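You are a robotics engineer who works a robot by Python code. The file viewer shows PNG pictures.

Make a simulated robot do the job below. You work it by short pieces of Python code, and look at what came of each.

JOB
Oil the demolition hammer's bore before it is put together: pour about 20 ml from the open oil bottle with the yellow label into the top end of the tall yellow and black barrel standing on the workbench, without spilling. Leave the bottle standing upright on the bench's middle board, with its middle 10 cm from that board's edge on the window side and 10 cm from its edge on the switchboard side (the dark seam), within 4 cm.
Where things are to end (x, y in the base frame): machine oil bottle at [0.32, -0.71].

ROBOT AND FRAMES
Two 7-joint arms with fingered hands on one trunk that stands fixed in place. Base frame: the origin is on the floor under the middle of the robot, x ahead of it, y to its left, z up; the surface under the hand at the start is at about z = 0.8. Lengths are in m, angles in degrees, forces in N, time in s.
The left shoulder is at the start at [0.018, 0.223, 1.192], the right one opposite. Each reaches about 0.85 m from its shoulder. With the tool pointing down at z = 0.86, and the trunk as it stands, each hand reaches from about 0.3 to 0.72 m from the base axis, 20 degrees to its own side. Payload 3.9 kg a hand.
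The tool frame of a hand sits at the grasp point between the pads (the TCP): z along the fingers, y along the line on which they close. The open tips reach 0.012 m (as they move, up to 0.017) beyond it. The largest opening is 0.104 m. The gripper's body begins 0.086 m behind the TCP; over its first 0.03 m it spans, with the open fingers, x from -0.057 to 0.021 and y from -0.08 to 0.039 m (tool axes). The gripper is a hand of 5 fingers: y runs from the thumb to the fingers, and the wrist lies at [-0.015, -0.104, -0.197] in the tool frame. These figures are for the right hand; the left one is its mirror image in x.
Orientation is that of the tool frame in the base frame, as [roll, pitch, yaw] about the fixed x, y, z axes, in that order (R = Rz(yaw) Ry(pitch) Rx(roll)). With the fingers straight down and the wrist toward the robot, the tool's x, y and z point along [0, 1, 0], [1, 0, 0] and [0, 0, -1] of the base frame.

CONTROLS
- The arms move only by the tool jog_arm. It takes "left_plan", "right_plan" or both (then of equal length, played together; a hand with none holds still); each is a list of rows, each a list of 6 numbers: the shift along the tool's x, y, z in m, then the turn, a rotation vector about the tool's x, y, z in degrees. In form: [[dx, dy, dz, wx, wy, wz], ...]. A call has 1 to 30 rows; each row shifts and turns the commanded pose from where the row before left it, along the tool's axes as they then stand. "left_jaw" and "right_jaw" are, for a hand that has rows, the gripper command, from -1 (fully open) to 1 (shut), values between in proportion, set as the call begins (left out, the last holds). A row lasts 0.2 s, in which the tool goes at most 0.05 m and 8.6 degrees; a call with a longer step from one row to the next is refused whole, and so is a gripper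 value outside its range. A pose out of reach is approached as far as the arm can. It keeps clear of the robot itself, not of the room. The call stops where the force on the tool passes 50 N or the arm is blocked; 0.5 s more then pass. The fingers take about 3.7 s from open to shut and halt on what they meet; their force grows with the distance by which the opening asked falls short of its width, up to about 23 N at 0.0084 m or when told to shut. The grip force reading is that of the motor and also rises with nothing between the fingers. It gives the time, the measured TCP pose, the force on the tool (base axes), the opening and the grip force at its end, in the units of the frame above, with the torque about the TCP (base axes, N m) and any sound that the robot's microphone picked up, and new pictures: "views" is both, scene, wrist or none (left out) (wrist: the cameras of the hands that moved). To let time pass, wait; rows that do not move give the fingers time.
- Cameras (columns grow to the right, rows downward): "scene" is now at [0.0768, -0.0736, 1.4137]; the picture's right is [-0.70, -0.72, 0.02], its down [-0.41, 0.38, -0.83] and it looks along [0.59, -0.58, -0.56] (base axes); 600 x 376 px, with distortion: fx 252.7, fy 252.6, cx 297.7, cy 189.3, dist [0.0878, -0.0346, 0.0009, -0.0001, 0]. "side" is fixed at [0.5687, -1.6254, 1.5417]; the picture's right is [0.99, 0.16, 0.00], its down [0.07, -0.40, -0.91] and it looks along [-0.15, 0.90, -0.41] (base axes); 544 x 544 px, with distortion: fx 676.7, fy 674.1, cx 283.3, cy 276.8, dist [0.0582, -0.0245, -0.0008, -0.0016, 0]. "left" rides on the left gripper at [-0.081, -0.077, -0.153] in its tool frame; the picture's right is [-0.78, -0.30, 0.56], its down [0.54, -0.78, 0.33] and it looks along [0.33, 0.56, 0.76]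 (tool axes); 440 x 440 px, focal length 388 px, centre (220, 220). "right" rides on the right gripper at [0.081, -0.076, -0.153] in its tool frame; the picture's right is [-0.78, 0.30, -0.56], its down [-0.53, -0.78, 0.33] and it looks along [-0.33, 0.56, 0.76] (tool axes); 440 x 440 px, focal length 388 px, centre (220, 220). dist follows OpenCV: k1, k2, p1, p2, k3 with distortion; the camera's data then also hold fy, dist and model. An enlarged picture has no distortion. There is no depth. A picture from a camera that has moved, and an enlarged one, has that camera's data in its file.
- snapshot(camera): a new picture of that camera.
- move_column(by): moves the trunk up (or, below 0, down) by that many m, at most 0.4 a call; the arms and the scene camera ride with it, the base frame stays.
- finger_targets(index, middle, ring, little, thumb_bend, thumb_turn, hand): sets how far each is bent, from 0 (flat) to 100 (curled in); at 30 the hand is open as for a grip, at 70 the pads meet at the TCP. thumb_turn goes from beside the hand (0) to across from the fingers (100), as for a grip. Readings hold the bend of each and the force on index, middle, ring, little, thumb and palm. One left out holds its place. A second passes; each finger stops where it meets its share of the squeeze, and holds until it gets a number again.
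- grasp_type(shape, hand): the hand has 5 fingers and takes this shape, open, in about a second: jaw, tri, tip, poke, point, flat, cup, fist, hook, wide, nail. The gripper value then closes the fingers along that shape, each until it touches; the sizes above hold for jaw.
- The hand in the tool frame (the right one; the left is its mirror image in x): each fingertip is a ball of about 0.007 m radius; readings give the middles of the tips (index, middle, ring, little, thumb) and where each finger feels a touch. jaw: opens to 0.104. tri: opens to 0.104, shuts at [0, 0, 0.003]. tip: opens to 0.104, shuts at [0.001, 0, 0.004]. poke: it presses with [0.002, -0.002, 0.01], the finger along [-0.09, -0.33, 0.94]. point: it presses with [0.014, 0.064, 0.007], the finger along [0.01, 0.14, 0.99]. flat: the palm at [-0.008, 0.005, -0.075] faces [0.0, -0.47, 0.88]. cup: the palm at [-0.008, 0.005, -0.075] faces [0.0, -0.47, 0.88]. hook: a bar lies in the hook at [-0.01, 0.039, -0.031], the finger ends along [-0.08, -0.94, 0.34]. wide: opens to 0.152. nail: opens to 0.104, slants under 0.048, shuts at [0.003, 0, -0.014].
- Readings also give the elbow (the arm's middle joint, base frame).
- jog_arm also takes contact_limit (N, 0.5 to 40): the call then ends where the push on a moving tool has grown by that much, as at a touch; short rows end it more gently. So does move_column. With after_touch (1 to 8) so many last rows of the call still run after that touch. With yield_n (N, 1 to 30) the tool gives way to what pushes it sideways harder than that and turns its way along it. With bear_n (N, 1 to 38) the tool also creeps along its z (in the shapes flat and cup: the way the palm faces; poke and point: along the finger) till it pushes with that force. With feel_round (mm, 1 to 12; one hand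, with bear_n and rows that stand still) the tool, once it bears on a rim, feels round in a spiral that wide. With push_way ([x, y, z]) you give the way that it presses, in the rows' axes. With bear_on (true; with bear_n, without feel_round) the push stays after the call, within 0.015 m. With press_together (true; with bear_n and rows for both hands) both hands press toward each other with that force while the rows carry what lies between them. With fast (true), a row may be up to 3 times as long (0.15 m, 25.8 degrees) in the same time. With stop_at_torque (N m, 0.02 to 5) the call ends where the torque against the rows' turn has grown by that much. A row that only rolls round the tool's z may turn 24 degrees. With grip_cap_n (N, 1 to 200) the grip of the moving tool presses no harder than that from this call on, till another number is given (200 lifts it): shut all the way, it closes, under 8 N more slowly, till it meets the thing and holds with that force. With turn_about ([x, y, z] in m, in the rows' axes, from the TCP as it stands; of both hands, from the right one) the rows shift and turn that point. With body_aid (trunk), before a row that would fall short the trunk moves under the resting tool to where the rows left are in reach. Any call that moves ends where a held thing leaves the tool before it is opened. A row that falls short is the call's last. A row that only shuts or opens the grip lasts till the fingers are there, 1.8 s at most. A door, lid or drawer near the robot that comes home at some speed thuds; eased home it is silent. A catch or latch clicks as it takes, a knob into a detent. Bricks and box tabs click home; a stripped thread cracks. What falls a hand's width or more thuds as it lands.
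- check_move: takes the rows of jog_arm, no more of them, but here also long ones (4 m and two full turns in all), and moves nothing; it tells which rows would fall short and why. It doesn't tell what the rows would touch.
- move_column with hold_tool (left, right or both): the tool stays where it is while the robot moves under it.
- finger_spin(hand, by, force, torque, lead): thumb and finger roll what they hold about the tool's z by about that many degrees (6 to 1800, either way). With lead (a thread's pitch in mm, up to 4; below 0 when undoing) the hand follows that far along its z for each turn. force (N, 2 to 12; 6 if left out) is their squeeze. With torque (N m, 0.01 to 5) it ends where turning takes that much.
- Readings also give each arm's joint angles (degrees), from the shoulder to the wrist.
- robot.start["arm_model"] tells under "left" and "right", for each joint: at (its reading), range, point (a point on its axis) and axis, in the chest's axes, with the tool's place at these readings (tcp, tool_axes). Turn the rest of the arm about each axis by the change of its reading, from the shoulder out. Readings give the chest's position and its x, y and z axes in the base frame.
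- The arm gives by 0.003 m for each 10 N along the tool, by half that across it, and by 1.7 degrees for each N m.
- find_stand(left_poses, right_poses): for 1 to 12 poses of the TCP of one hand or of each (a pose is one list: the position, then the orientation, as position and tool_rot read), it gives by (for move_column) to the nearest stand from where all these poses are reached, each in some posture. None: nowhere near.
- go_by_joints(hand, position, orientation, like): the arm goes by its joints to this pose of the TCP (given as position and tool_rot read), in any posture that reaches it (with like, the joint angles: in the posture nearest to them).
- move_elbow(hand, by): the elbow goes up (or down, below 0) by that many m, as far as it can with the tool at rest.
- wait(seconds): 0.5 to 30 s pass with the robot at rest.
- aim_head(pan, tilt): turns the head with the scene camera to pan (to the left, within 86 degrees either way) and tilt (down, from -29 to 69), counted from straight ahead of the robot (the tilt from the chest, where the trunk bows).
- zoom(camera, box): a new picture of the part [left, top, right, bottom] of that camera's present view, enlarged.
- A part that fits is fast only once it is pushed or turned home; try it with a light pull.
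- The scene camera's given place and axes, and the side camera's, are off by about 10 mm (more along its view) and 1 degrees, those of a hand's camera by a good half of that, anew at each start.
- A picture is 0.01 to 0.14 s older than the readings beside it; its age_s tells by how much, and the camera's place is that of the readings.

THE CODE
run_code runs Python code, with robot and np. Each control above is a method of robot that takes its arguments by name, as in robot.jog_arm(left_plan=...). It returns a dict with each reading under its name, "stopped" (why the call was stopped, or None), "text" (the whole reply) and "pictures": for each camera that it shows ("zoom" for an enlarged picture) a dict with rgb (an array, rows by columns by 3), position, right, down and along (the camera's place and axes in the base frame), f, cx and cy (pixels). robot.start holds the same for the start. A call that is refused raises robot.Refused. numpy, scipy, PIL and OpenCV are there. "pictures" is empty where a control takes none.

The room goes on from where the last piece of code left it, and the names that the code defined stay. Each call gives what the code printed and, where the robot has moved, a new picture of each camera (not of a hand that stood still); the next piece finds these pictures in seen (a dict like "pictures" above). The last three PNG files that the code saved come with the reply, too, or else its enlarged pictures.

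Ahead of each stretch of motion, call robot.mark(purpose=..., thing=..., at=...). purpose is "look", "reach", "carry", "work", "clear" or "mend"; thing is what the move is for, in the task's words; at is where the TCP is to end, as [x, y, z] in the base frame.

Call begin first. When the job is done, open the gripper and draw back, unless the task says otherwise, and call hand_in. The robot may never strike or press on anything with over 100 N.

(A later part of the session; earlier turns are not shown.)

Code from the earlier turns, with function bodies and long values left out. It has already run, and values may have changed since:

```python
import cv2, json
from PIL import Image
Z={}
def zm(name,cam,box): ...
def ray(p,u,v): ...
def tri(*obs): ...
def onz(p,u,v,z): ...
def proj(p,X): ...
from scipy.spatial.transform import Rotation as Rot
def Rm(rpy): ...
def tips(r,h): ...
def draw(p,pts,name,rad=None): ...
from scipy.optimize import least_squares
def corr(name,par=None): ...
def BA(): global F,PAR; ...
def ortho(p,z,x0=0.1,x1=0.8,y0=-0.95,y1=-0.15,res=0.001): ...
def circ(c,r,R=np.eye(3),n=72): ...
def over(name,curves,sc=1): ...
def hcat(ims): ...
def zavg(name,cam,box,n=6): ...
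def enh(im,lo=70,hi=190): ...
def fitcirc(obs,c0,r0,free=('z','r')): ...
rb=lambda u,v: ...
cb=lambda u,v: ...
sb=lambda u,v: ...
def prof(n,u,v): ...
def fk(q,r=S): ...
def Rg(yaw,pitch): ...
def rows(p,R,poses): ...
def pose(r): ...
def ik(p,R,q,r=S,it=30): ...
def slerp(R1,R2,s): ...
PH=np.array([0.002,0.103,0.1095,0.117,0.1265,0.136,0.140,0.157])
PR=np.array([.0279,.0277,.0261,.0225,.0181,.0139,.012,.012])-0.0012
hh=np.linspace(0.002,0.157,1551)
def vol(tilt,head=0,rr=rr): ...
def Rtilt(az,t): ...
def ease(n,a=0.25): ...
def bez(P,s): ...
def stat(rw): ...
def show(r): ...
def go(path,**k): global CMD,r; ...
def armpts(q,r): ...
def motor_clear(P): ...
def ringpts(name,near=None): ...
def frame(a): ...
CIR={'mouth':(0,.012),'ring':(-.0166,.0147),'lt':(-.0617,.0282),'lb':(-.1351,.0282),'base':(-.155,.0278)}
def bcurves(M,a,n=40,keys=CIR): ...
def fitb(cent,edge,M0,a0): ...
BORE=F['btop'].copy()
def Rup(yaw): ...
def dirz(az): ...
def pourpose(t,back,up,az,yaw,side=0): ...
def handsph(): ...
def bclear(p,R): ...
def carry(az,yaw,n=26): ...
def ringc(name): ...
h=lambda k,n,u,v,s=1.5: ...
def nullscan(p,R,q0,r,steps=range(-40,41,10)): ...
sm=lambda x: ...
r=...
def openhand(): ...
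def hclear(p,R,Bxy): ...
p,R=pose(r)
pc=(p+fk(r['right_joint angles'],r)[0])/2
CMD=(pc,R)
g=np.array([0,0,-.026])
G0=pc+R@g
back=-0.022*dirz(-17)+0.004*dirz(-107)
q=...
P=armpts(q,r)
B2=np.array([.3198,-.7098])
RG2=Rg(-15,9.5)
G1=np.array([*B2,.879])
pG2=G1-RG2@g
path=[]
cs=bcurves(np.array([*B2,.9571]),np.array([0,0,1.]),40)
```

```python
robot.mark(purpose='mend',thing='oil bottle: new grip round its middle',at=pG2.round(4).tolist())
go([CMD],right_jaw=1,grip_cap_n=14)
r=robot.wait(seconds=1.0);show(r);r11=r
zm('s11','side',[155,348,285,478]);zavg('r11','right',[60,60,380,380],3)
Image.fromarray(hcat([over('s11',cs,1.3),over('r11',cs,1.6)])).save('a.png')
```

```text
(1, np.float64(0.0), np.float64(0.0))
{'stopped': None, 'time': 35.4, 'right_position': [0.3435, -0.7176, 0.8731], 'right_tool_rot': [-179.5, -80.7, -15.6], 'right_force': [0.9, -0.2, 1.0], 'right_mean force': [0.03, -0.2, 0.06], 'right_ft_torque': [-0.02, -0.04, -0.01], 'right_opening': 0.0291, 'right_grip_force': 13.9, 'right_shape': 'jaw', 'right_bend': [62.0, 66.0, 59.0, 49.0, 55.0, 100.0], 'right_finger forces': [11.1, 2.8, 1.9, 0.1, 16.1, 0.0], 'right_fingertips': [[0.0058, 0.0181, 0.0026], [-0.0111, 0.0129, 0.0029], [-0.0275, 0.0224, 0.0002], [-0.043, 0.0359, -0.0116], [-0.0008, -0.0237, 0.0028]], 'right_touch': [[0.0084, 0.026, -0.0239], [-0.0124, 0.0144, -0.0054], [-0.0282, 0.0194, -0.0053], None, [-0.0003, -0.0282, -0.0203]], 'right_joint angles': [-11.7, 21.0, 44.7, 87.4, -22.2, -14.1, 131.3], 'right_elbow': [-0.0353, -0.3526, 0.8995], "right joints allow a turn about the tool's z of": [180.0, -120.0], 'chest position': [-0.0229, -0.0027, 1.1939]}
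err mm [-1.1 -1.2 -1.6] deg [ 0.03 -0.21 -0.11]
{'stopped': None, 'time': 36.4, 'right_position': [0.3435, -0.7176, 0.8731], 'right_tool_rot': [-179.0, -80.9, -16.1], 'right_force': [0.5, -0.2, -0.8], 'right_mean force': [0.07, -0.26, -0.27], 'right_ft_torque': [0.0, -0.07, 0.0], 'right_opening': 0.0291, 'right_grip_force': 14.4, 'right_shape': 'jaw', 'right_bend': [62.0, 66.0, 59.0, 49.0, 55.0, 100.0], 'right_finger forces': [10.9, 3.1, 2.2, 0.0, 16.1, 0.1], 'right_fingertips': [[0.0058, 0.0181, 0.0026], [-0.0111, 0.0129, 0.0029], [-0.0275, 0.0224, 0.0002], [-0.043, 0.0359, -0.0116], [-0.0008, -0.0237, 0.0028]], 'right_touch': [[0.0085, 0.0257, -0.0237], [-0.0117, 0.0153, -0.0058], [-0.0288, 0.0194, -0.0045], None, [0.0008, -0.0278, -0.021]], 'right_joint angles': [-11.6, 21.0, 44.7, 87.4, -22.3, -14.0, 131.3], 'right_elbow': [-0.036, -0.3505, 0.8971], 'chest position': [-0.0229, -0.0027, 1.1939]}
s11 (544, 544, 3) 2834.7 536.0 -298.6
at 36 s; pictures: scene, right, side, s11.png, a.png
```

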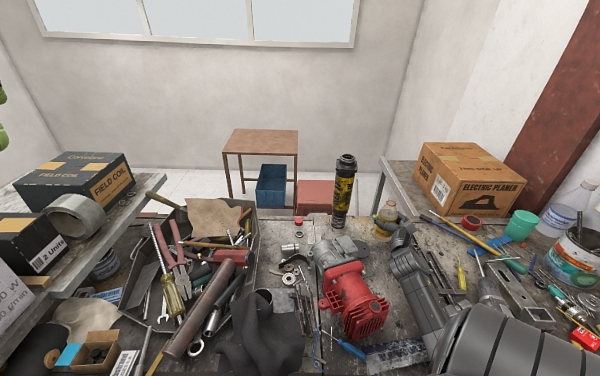

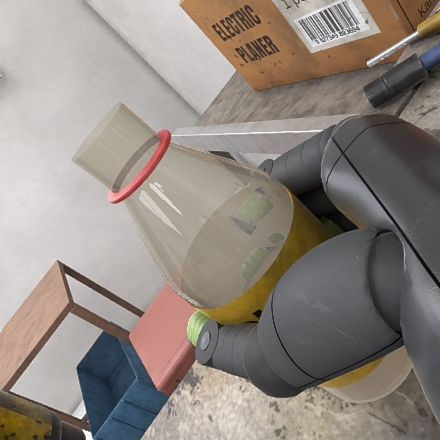

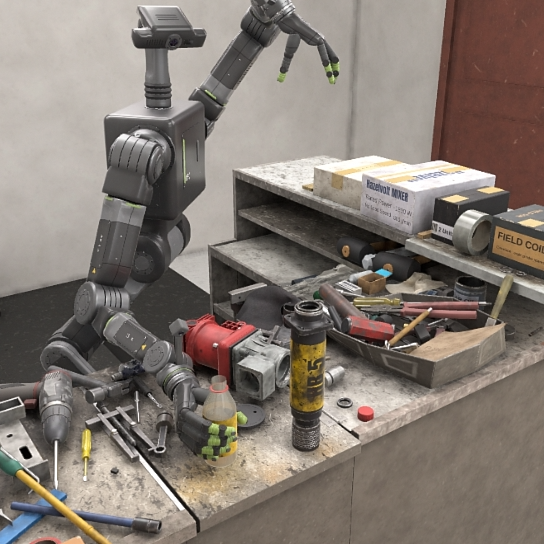

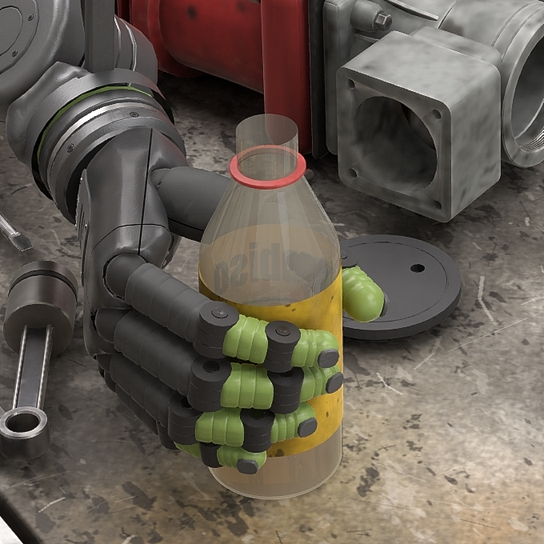

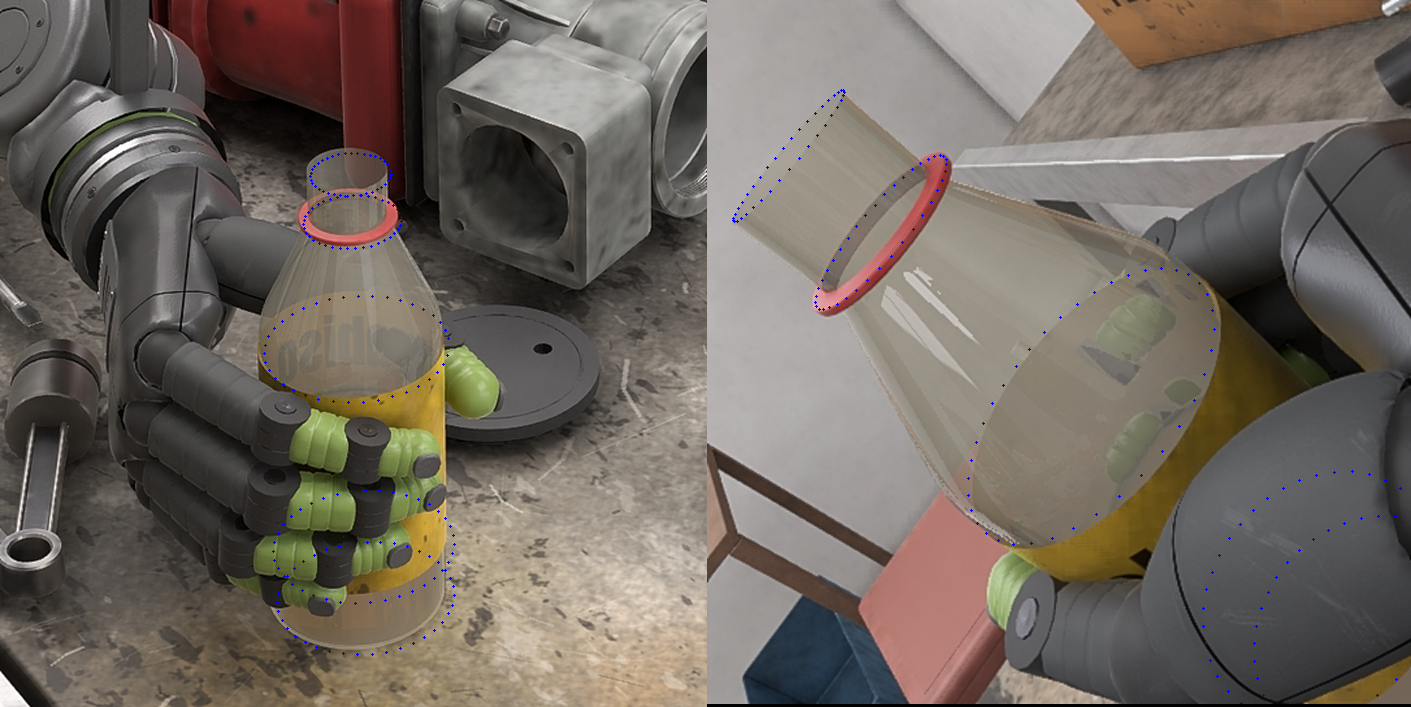

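```python
p,R=pose(r)
hr=lambda k,n,u,v,s=3:(k,n,(u-707)/1.6,v/1.6,s)
M,a=fitb([('ring','s11',267.5,167,1.5),('mouth','s11',267,131,2),hr('ring','r11',882,234),hr('mouth','r11',789,155)],
 [('lb','s11',275,456,1.5),('base','s11',275,499,1.5),('base','s11',342,458,1.5),('lt','s11',270,305,1.5),hr('lt','r11',1222,330),hr('lt','r11',974,490),hr('lt','r11',1040,548)],np.array([*B2,.957]),np.array([0,0,1.]))
Mt=R.T@(M-p);at=R.T@a;print(M,a,'tool',Mt.round(4),at.round(4))
CMD=(CMD[0]+np.array([-1.2,-1.0,-1.0])*1e-3,CMD[1])
AZ,YAW=33,-15
pe,Re=pourpose(66,.016,.032,AZ,YAW);Gt=Mt-.08*at;G0=CMD[0]+CMD[1]@Gt;Ge=pe+Re@Gt;n=22;path=[]
for i,s in enumerate(ease(n,.4)):
    u=(i+1)/n;Rr=Rtilt(AZ,66*sm((u-.3)/.7))@slerp(CMD[1],Rup(YAW),sm((u-.15)/.5));path.append((bez([G0,G0+[0,0,.10],Ge-.05*dirz(AZ)+[0,0,.0],Ge],s)-Rr@Gt,Rr))
q=np.array(r['right_joint angles']);mc=[]
for x in path:q,e=ik(*x,q,r);mc.append(motor_clear(armpts(q,r)))
print(min(bclear(*x) for x in path),min(mc),q.round(),fk(q,r)[2][3].round(3),stat(rows(*CMD,path)))
c=robot.check_move(right_plan=rows(*CMD,path));print(c['text'])
if 'every row is in reach' in c['text'] and min(bclear(*x) for x in path)>0.015 and min(mc)>0.015:
    robot.mark(purpose='carry',thing='oil bottle to the top end of the barrel',at=pe.round(4).tolist())
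    go(path);r12=r
    zavg('r12','right',[0,60,320,380],2);zavg('s12','side',[200,240,340,380],2)
    p,R=pose(r);cs=bcurves(p+R@Mt,R@at,30)+[circ(BORE,.016,n=30)]
    Image.fromarray(over('s12',cs,2)).save('a.png');Image.fromarray(over('r12',cs,2)).save('b.png')
```

```text
res [ 0.2 -0.2 -0.  -0.3 -0.1 -0.5 -0.2 -0.  -1.4  1.  -0.  -0.2 -0.4 -0.
 -0.4]
[ 0.31828423 -0.70791967  0.95733344] [ 0.01162875 -0.00711341  0.99990708] tool [ 0.0789 -0.003  -0.0398] [ 0.9894  0.0011 -0.1452]
0.0212 0.028831338596240916 [-37.  69.  41. 107.  -6. -65. 100.] [-0.037 -0.534  1.102] (22, np.float64(0.0174), np.float64(6.41))
every row is in reach
right fingertips at the last pose, as now bent (base frame): [[0.401, -0.725, 1.077], [0.386, -0.728, 1.068], [0.371, -0.741, 1.071], [0.353, -0.75, 1.084], [0.391, -0.697, 1.048]]
(22, np.float64(0.0174), np.float64(6.41))
{'stopped': None, 'time': 41.1, 'right_position': [0.393, -0.7129, 1.065], 'right_tool_rot': [134.1, -18.6, 26.5], 'right_force': [0.3, -0.4, -1.3], 'right_ft_torque': [-0.01, -0.08, 0.01], 'right_opening': 0.0293, 'right_grip_force': 14.0, 'right_shape': 'jaw', 'right_bend': [63.0, 67.0, 61.0, 49.0, 55.0, 100.0], 'right_finger forces': [9.6, 2.4, 1.9, 0.0, 14.5, 0.0], 'right_fingertips': [[0.006, 0.0171, 0.0032], [-0.0116, 0.0123, 0.0023], [-0.0266, 0.0205, -0.0006], [-0.043, 0.0359, -0.0116], [-0.0008, -0.0237, 0.0028]], 'right_touch': [[0.0068, 0.0274, -0.0241], [-0.0109, 0.0129, -0.0054], [-0.0275, 0.0195, -0.0073], None, [-0.0004, -0.0261, -0.0213]], 'right_joint angles': [-35.5, 68.6, 39.5, 107.8, -6.4, -66.0, 99.5], 'right_elbow': [-0.034, -0.5308, 1.097], "right joints allow a turn about the tool's z of": [80.0, -50.0], 'chest position': [-0.0226, -0.0035, 1.194]}
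err mm [ 1.2  0.4 -1. ] deg [-0.03 -0.42 -0.09]
at 41 s; pictures: scene, right, side, a.png, b.png
```

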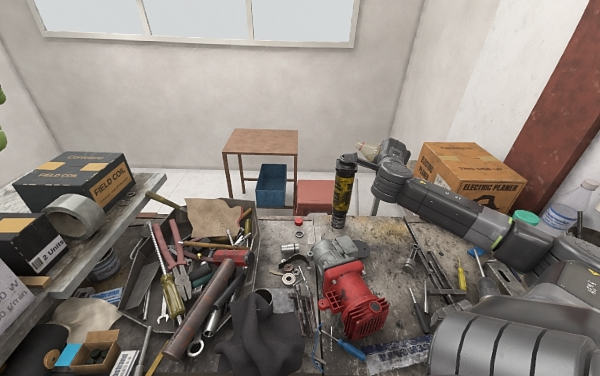

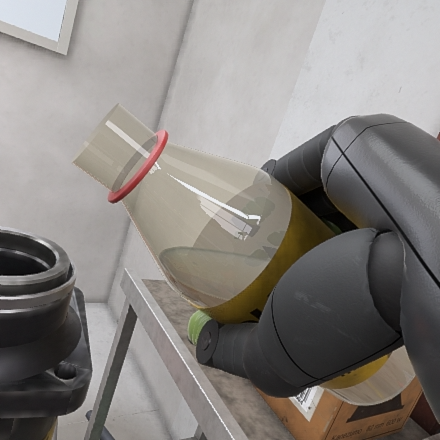

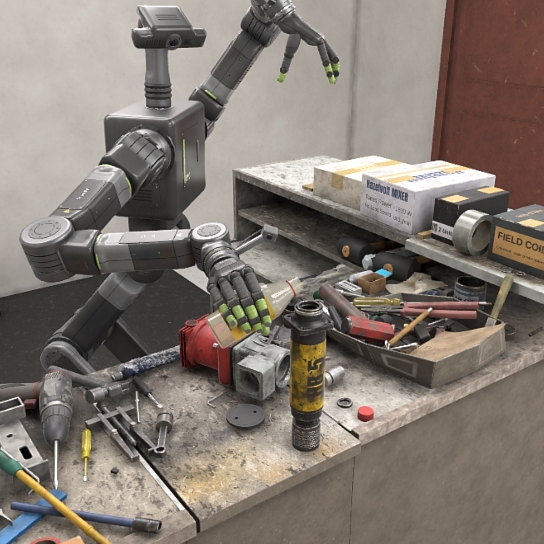

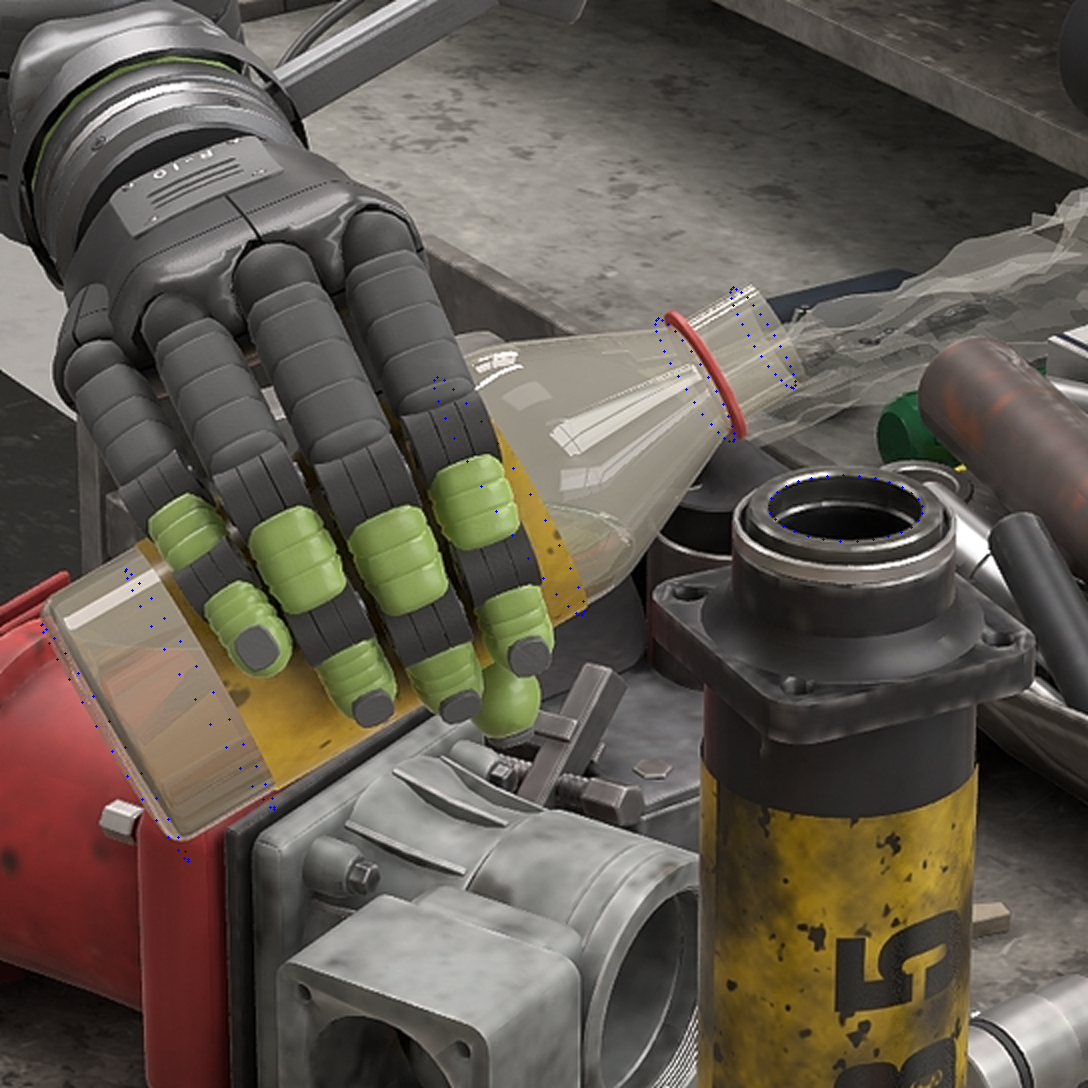

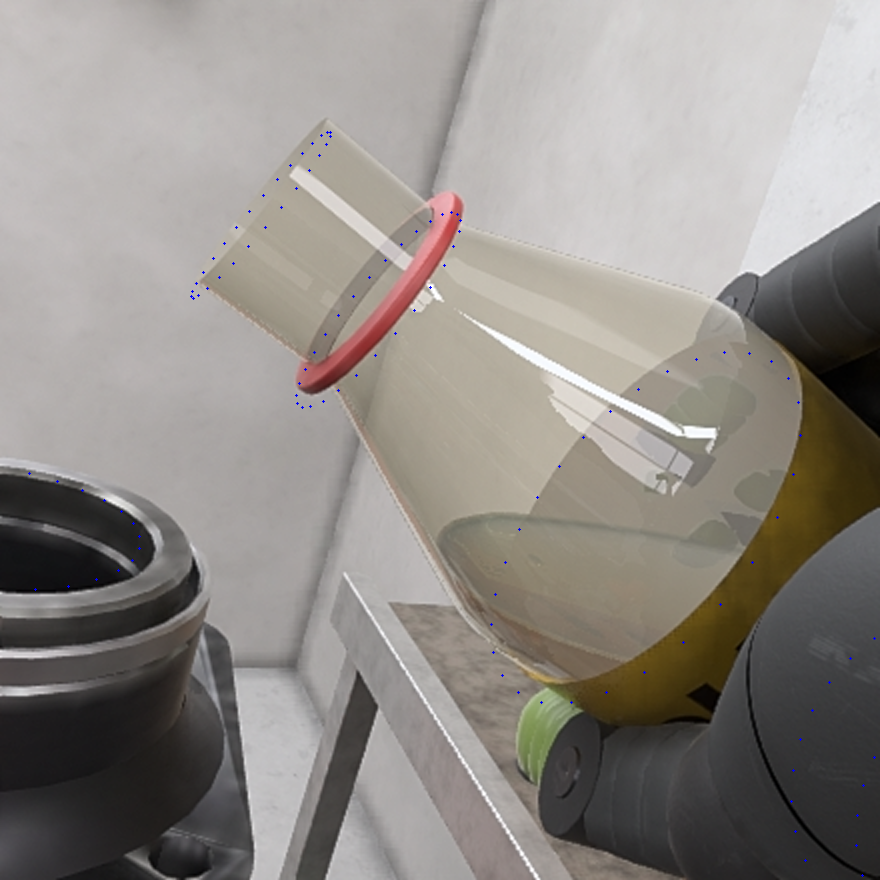

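```python
zavg('s12m','side',[250,255,340,345],3);zavg('c12m','scene',[325,132,389,172],3);zavg('r12m','right',[60,60,380,380],3)
print(ringc('r11'),ringc('r12m'))
up=lambda n,s=2:cv2.resize(Z[n]['rgb'],None,fx=s,fy=s,interpolation=cv2.INTER_CUBIC)
Image.fromarray(up('s12m')).save('a.png');Image.fromarray(over('c12m',cs,2)).save('b.png')
print(fk(r['right_joint angles'],r)[0],pose(r)[0],CMD[0])
print(Rot.from_matrix(fk(r['right_joint angles'],r)[1]@CMD[1].T).as_rotvec(degrees=True))
```

```text
(array([142.65, 377.62]), array([ 101,  309,   84,  131, 6135], dtype=int32)) (array([112.83, 147.84]), array([  66,   96,   83,   99, 1463], dtype=int32))
[ 0.39302323 -0.71068234  1.06825132] [ 0.393  -0.7129  1.065 ] [ 0.39183038 -0.71331335  1.06604086]
[-0.30859915 -0.36943407 -0.19524557]
at 41 s; pictures: a.png, b.png
```

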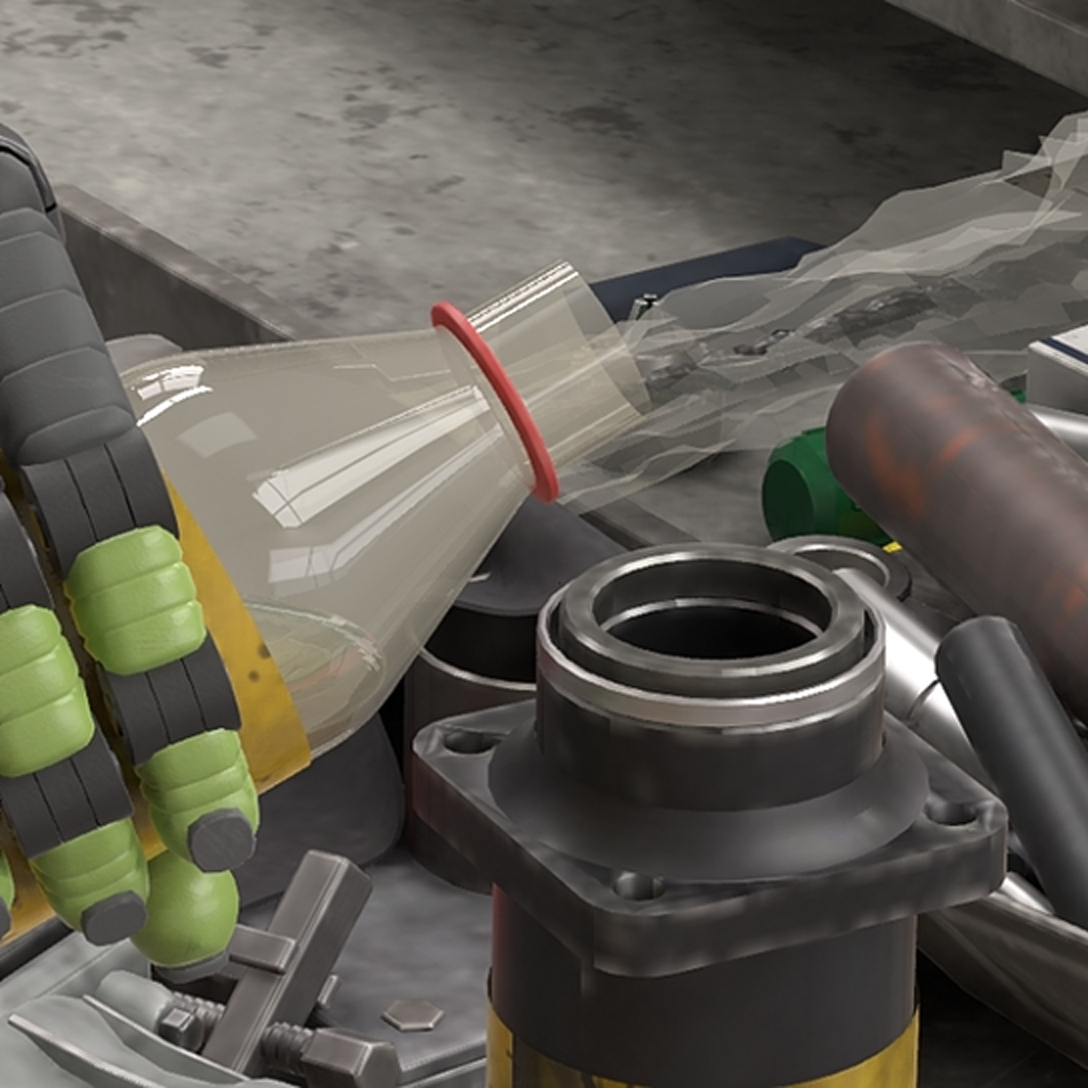

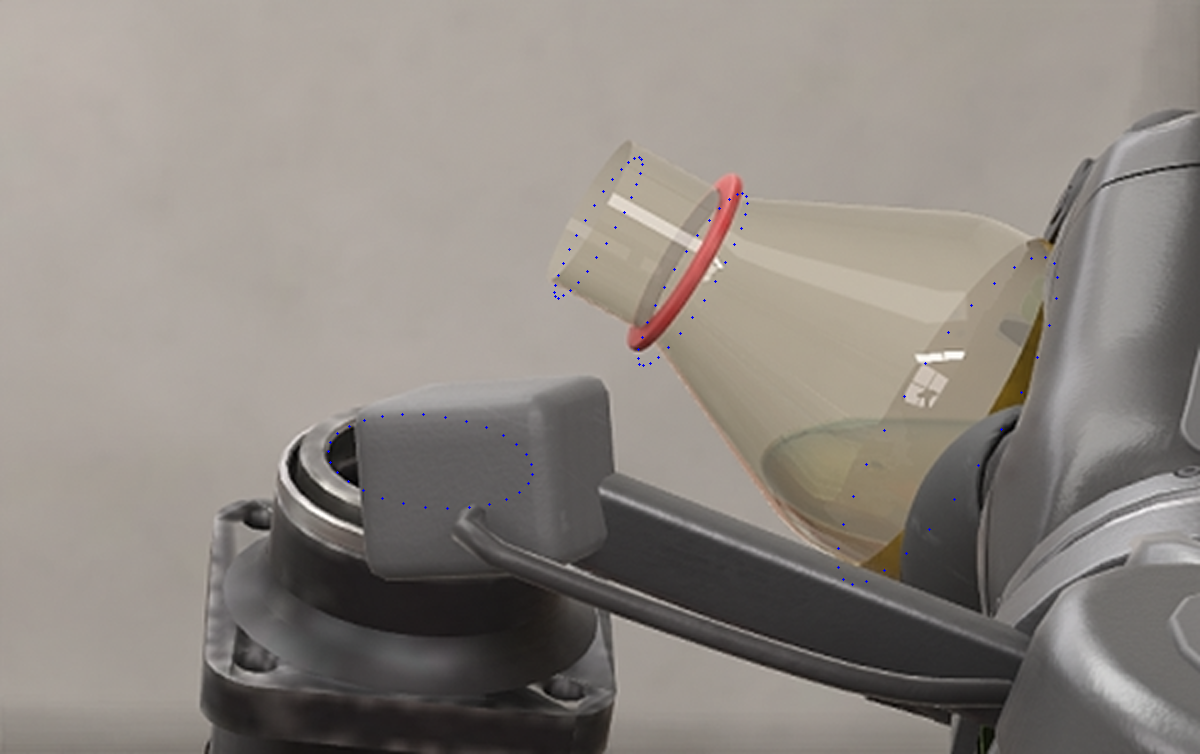

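```python
def edgeres(P,u,v):
    i=min(len(P)-2,np.linalg.norm(P-[u,v],axis=1).argmin());t=P[i+1]-P[i];t/=np.linalg.norm(t);d=np.array([u,v])-P[i];return t[0]*d[1]-t[1]*d[0]
def shift(p,q):
    p=dict(p);Rr=Rot.from_rotvec(q[3:]).as_matrix();p['position']=p['position']+q[:3]
    for k in('right','down','along'):p[k]=Rr@p[k]
    return p
def fitj(cent,edge,M0,a0):
    Fm=frame(a0)
    def un(x): a=Fm@[x[3],x[4],1];return M0+x[:3],a/np.linalg.norm(a)
    C0={o[1]:corr(o[1]) for o in cent+edge}
    def res(x):
        M,a=un(x);o=list(x[5:]/([.002]*3+[.007]*3));C={n:shift(c,x[5:]) if n[0]=='r' else c for n,c in C0.items()}
        for k,n,u,v,s in cent: o+=list((proj(C[n],M+CIR[k][0]*a)[0]-[u,v])/s)
        for k,n,u,v,s in edge: o.append(edgeres(proj(C[n],circ(BORE,.016,n=721) if k=='bore' else bcurves(M,a,721,[k])[0]),u,v)/s)
        return np.array(o)
    s=least_squares(res,np.zeros(11),x_scale=[.001]*3+[.01]*2+[.001]*3+[.01]*3);print('res',s.fun.round(1));return (*un(s.x),s.x[5:])
M,a,hq=fitj([h('ring','s12m',495,401),h('mouth','s12m',606,337,2),h('ring','c12m',685.5,262.5,3),h('mouth','c12m',591.5,210,3),h('ring','r12',379,292.5),h('mouth','r12',265,200.5)],
 [h('lt','s12m',310,765),h('lt','s12m',243,600),h('lt','s12m',175,485),h('lb','s12',146,540),h('lb','s12',275,790),h('lb','s12',205,650),
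  h('lt','r12',803,400),h('lt','r12',745,552),h('lt','r12',570,682),h('lt','r12',600,420),h('lt','r12',750,340),h('mouth','r12',328,118),h('mouth','r12',202,283),
  h('bore','r12',155,553),h('bore','r12',2,472),h('bore','r12',2,593),h('bore','r12',100,500),h('bore','r12',100,588)],p+R@Mt,R@at)
tilt=np.degrees(np.arccos(a[2]));az=np.degrees(np.arctan2(a[1],a[0]));lip=M-0.012*(np.array([0,0,1])-a*a[2])/np.sqrt(1-a[2]**2)
print(M,tilt,az,hq,'lip rel bore: along',(lip-BORE)@dirz(AZ),'side',(lip-BORE)@dirz(AZ+90),'up',(lip-BORE)[2])
def levelcurve(M,a,V,rr=rr):
    t=np.degrees(np.arccos(a[2]));from scipy.optimize import brentq
    hd=brentq(lambda x:vol(t,x,rr)-V,-.15,.03);tt=np.radians(t);zl=.157*np.cos(tt)-rr[-1]*np.sin(tt)+hd
    u=(np.array([0,0,1])-a*a[2]);u/=np.linalg.norm(u);w=np.cross(a,u);s=(zl-hh*np.cos(tt))/np.sin(tt);ok=np.abs(s)<rr;ok[np.arange(len(hh))%8!=0]=False
    c=M+(hh[ok,None]-.157)*a+s[ok,None]*u;d=np.sqrt(rr[ok]**2-s[ok]**2)[:,None]*w;return np.vstack([c+d,c-d]),hd
def over2(p,curves,sc=2,cols=[(0,0,255),(255,0,0),(0,160,0)],im=None):
    im=cv2.resize(p['rgb'] if im is None else im,None,fx=sc,fy=sc,interpolation=cv2.INTER_CUBIC)
    for i,cv in enumerate(curves):
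        for u,v in (proj(p,cv)+.5)*sc-.5:
            if 0<=u<im.shape[1] and 0<=v<im.shape[0]: cv2.circle(im,(int(round(u)),int(round(v))),1,cols[i%len(cols)],-1)
    return im
cv_=[np.vstack(bcurves(M,a,30)+[circ(BORE,.016,n=30)]),levelcurve(M,a,128)[0],levelcurve(M,a,118)[0]]
Image.fromarray(over2(shift(corr('r12'),hq),cv_)).save('a.png');Image.fromarray(over2(corr('s12'),cv_)).save('b.png');Image.fromarray(over2(corr('c12m'),cv_)).save('c.png')
```

```text
res [ 0.7  0.6  0.1 -0.6  0.3  0.3  0.9  0.1 -0.   0.5 -0.4 -0.3 -0.6 -0.2
  0.1  0.1 -0.4  0.  -1.4  1.3  1.2 -4.6 -1.1 -1.6  0.2  0.3 -0.7  0.2
 -1.   0.6  0.6  0.   0.1 -0.3 -1.  -0.3]
[ 0.4420373  -0.6570578   1.11604722] 66.83687826064525 31.028849144831728 [ 0.00138465  0.0011087   0.0001602  -0.0039077   0.00220652  0.00209844] lip rel bore: along -0.013355477776465223 side -0.0031830991425239865 up 0.03283342069546413
at 41 s; pictures: a.png, b.png, c.png
```

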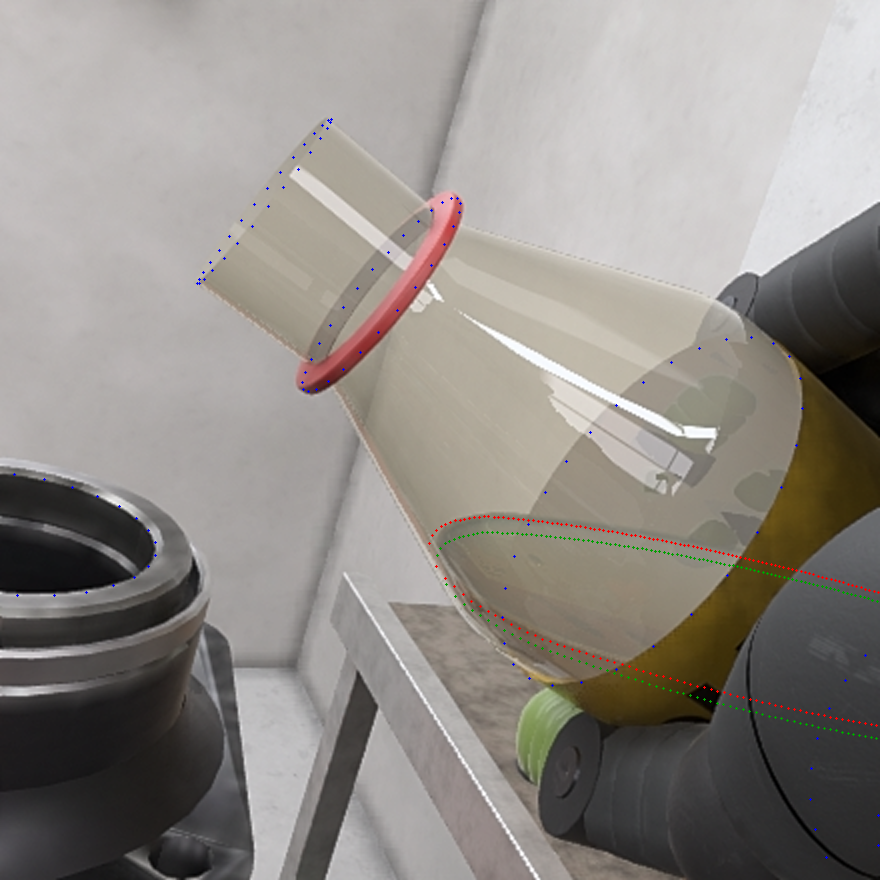

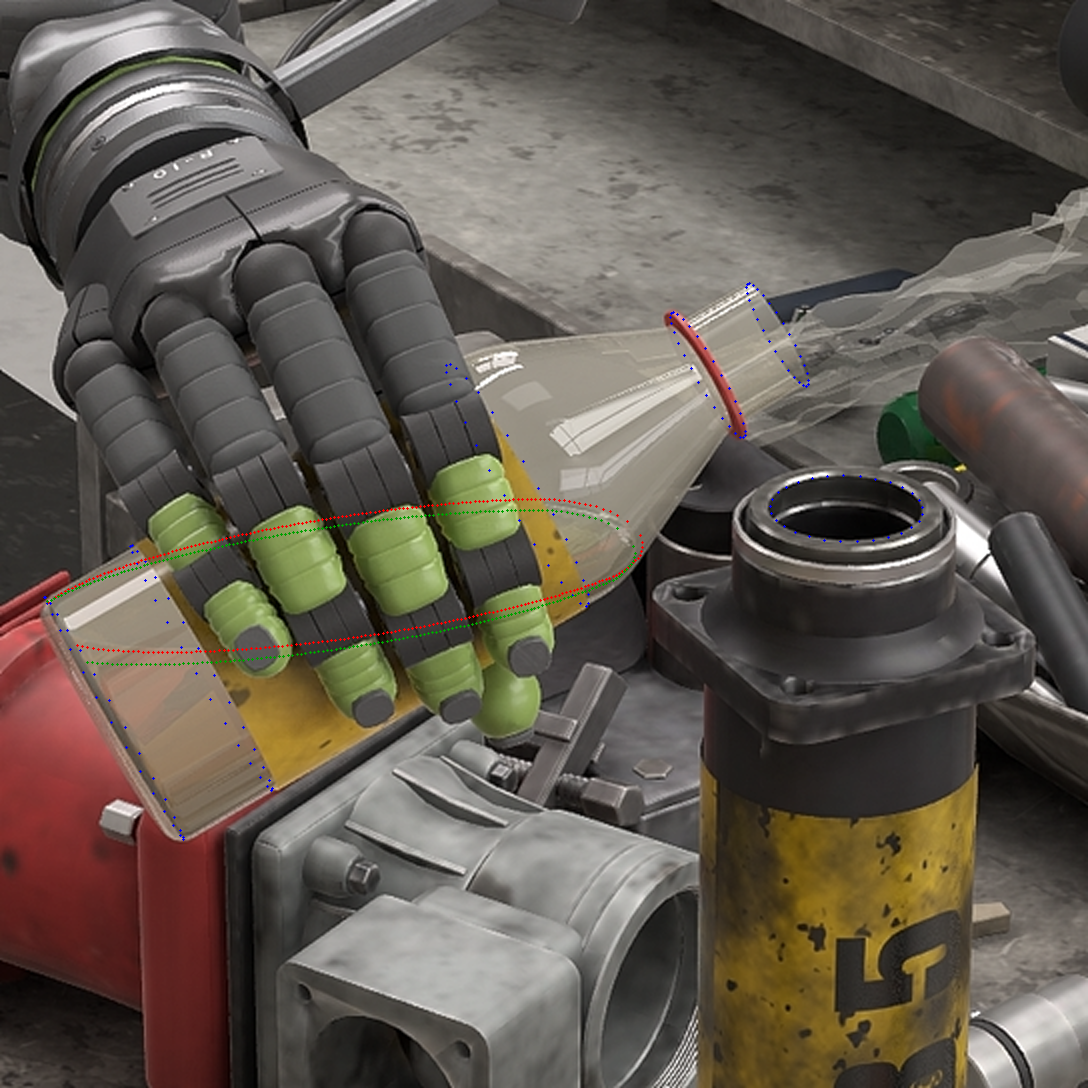

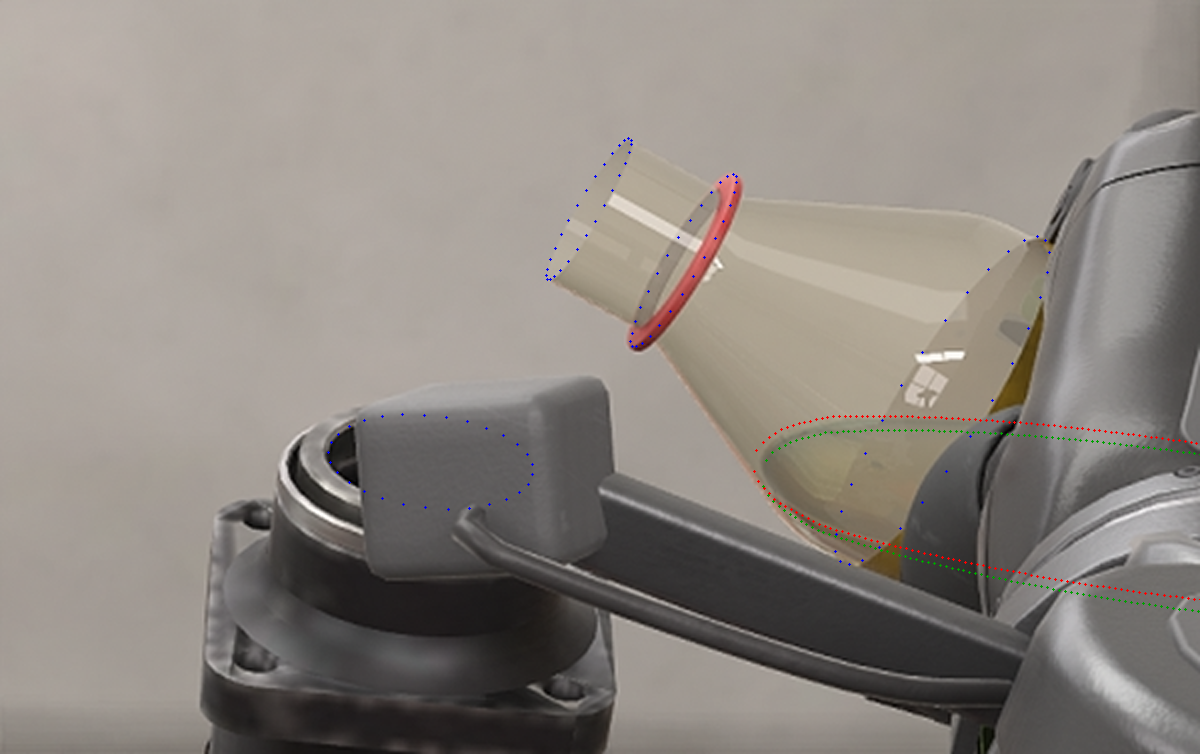

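```python
ST={}
def setstate(M,a):
    global Mt,at
    Mt=CMD[1].T@(M-CMD[0]);at=CMD[1].T@a
    t=np.degrees(np.arccos(a[2]));az=np.degrees(np.arctan2(a[1],a[0]));lip=M-0.012*(np.array([0,0,1])-a*a[2])/np.sqrt(1-a[2]**2)
    ST.update(t=t,az=az,R=CMD[1].copy(),cur=np.array([t,-(lip-BORE)@dirz(az),(lip-BORE)[2],(lip-BORE)@dirz(az+90)]));print(az,ST['cur'].round(4))
def pp(t,back,up_,side=0):
    az=ST['az'];R=Rtilt(az,t-ST['t'])@ST['R'];lip=BORE-back*dirz(az)+side*dirz(az+90)+[0,0,up_];M=lip-0.012*(Rtilt(az,t)@dirz(az));return M-R@Mt,R
def pgo(goal,n,hold=0,ea=.45,**k):
    goal=np.array(goal,float);path=[pp(*(ST['cur']+(goal-ST['cur'])*s)) for s in ease(n,ea)];path+=[path[-1]]*hold
    print('clear',min(bclear(*x) for x in path));assert min(bclear(*x) for x in path)>0.003
    go(path,**k);ST['cur']=goal
setstate(M,a);M12,a12,hq12=M,a,hq
robot.mark(purpose='work',thing='pour oil from the bottle into the barrel',at=pp(86,.005,.011)[0].round(4).tolist())
pgo([81,.005,.0125,0],12,hold=3)
def look(k):
    zavg(f'r{k}','right',[0,60,320,380],2);zavg(f's{k}','side',[200,240,340,380],2);zavg(f's{k}m','side',[250,255,340,345],2);zavg(f'c{k}m','scene',[325,132,389,172],2)
def viz(k,M,a,Vs,hq=np.zeros(6)):
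    cv_=[np.vstack(bcurves(M,a,30)+[circ(BORE,.016,n=30)])]+[levelcurve(M,a,V)[0][::3] for V in Vs]
    Image.fromarray(over2(shift(corr(f'r{k}'),hq),cv_)).save('a.png');Image.fromarray(over2(corr(f's{k}'),cv_)).save('b.png');Image.fromarray(over2(corr(f'c{k}m'),cv_)).save('c.png')
look(13);viz(13,CMD[0]+CMD[1]@Mt,CMD[1]@at,[128],hq);print(ringc('r12'),ringc('r13'))
```

```text
31.028849144831728 [ 6.68369e+01  1.32000e-02  3.28000e-02 -3.60000e-03]
clear 0.0056
(15, np.float64(0.0005), np.float64(1.75))
{'stopped': None, 'time': 44.2, 'right_position': [0.3911, -0.7096, 1.0637], 'right_tool_rot': [133.0, -4.3, 26.5], 'right_force': [0.5, -0.5, -1.6], 'right_mean force': [-0.22, -0.1, -1.42], 'right_ft_torque': [0.01, -0.06, 0.0], 'right_opening': 0.0288, 'right_grip_force': 13.8, 'right_shape': 'jaw', 'right_bend': [63.0, 67.0, 60.0, 49.0, 55.0, 100.0], 'right_finger forces': [12.1, 2.1, 1.1, 0.0, 16.7, 0.1], 'right_fingertips': [[0.0059, 0.0181, 0.0032], [-0.0116, 0.0123, 0.0023], [-0.027, 0.0213, 0.0002], [-0.043, 0.0359, -0.0116], [-0.0005, -0.0221, 0.002]], 'right_touch': [[0.0073, 0.0268, -0.0231], [-0.0119, 0.0142, -0.0051], [-0.0281, 0.0189, -0.0071], None, [-0.0004, -0.027, -0.0211]], 'right_joint angles': [-39.7, 73.4, 39.6, 108.1, -6.0, -70.4, 91.0], 'right_elbow': [-0.0241, -0.5413, 1.1213], "right joints allow a turn about the tool's z of": [80.0, -50.0], 'chest position': [-0.0226, -0.0035, 1.1942]}
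err mm [ 0.3  0.1 -2. ] deg [-0.12 -0.26 -0.25]
(array([195.36, 147.78]), array([ 149,   96,   83,   98, 1468], dtype=int32)) (array([195.01, 146.15]), array([ 149,   97,   80,   97, 1381], dtype=int32))
at 45 s; pictures: scene, right, side, a.png, b.png, c.png
```

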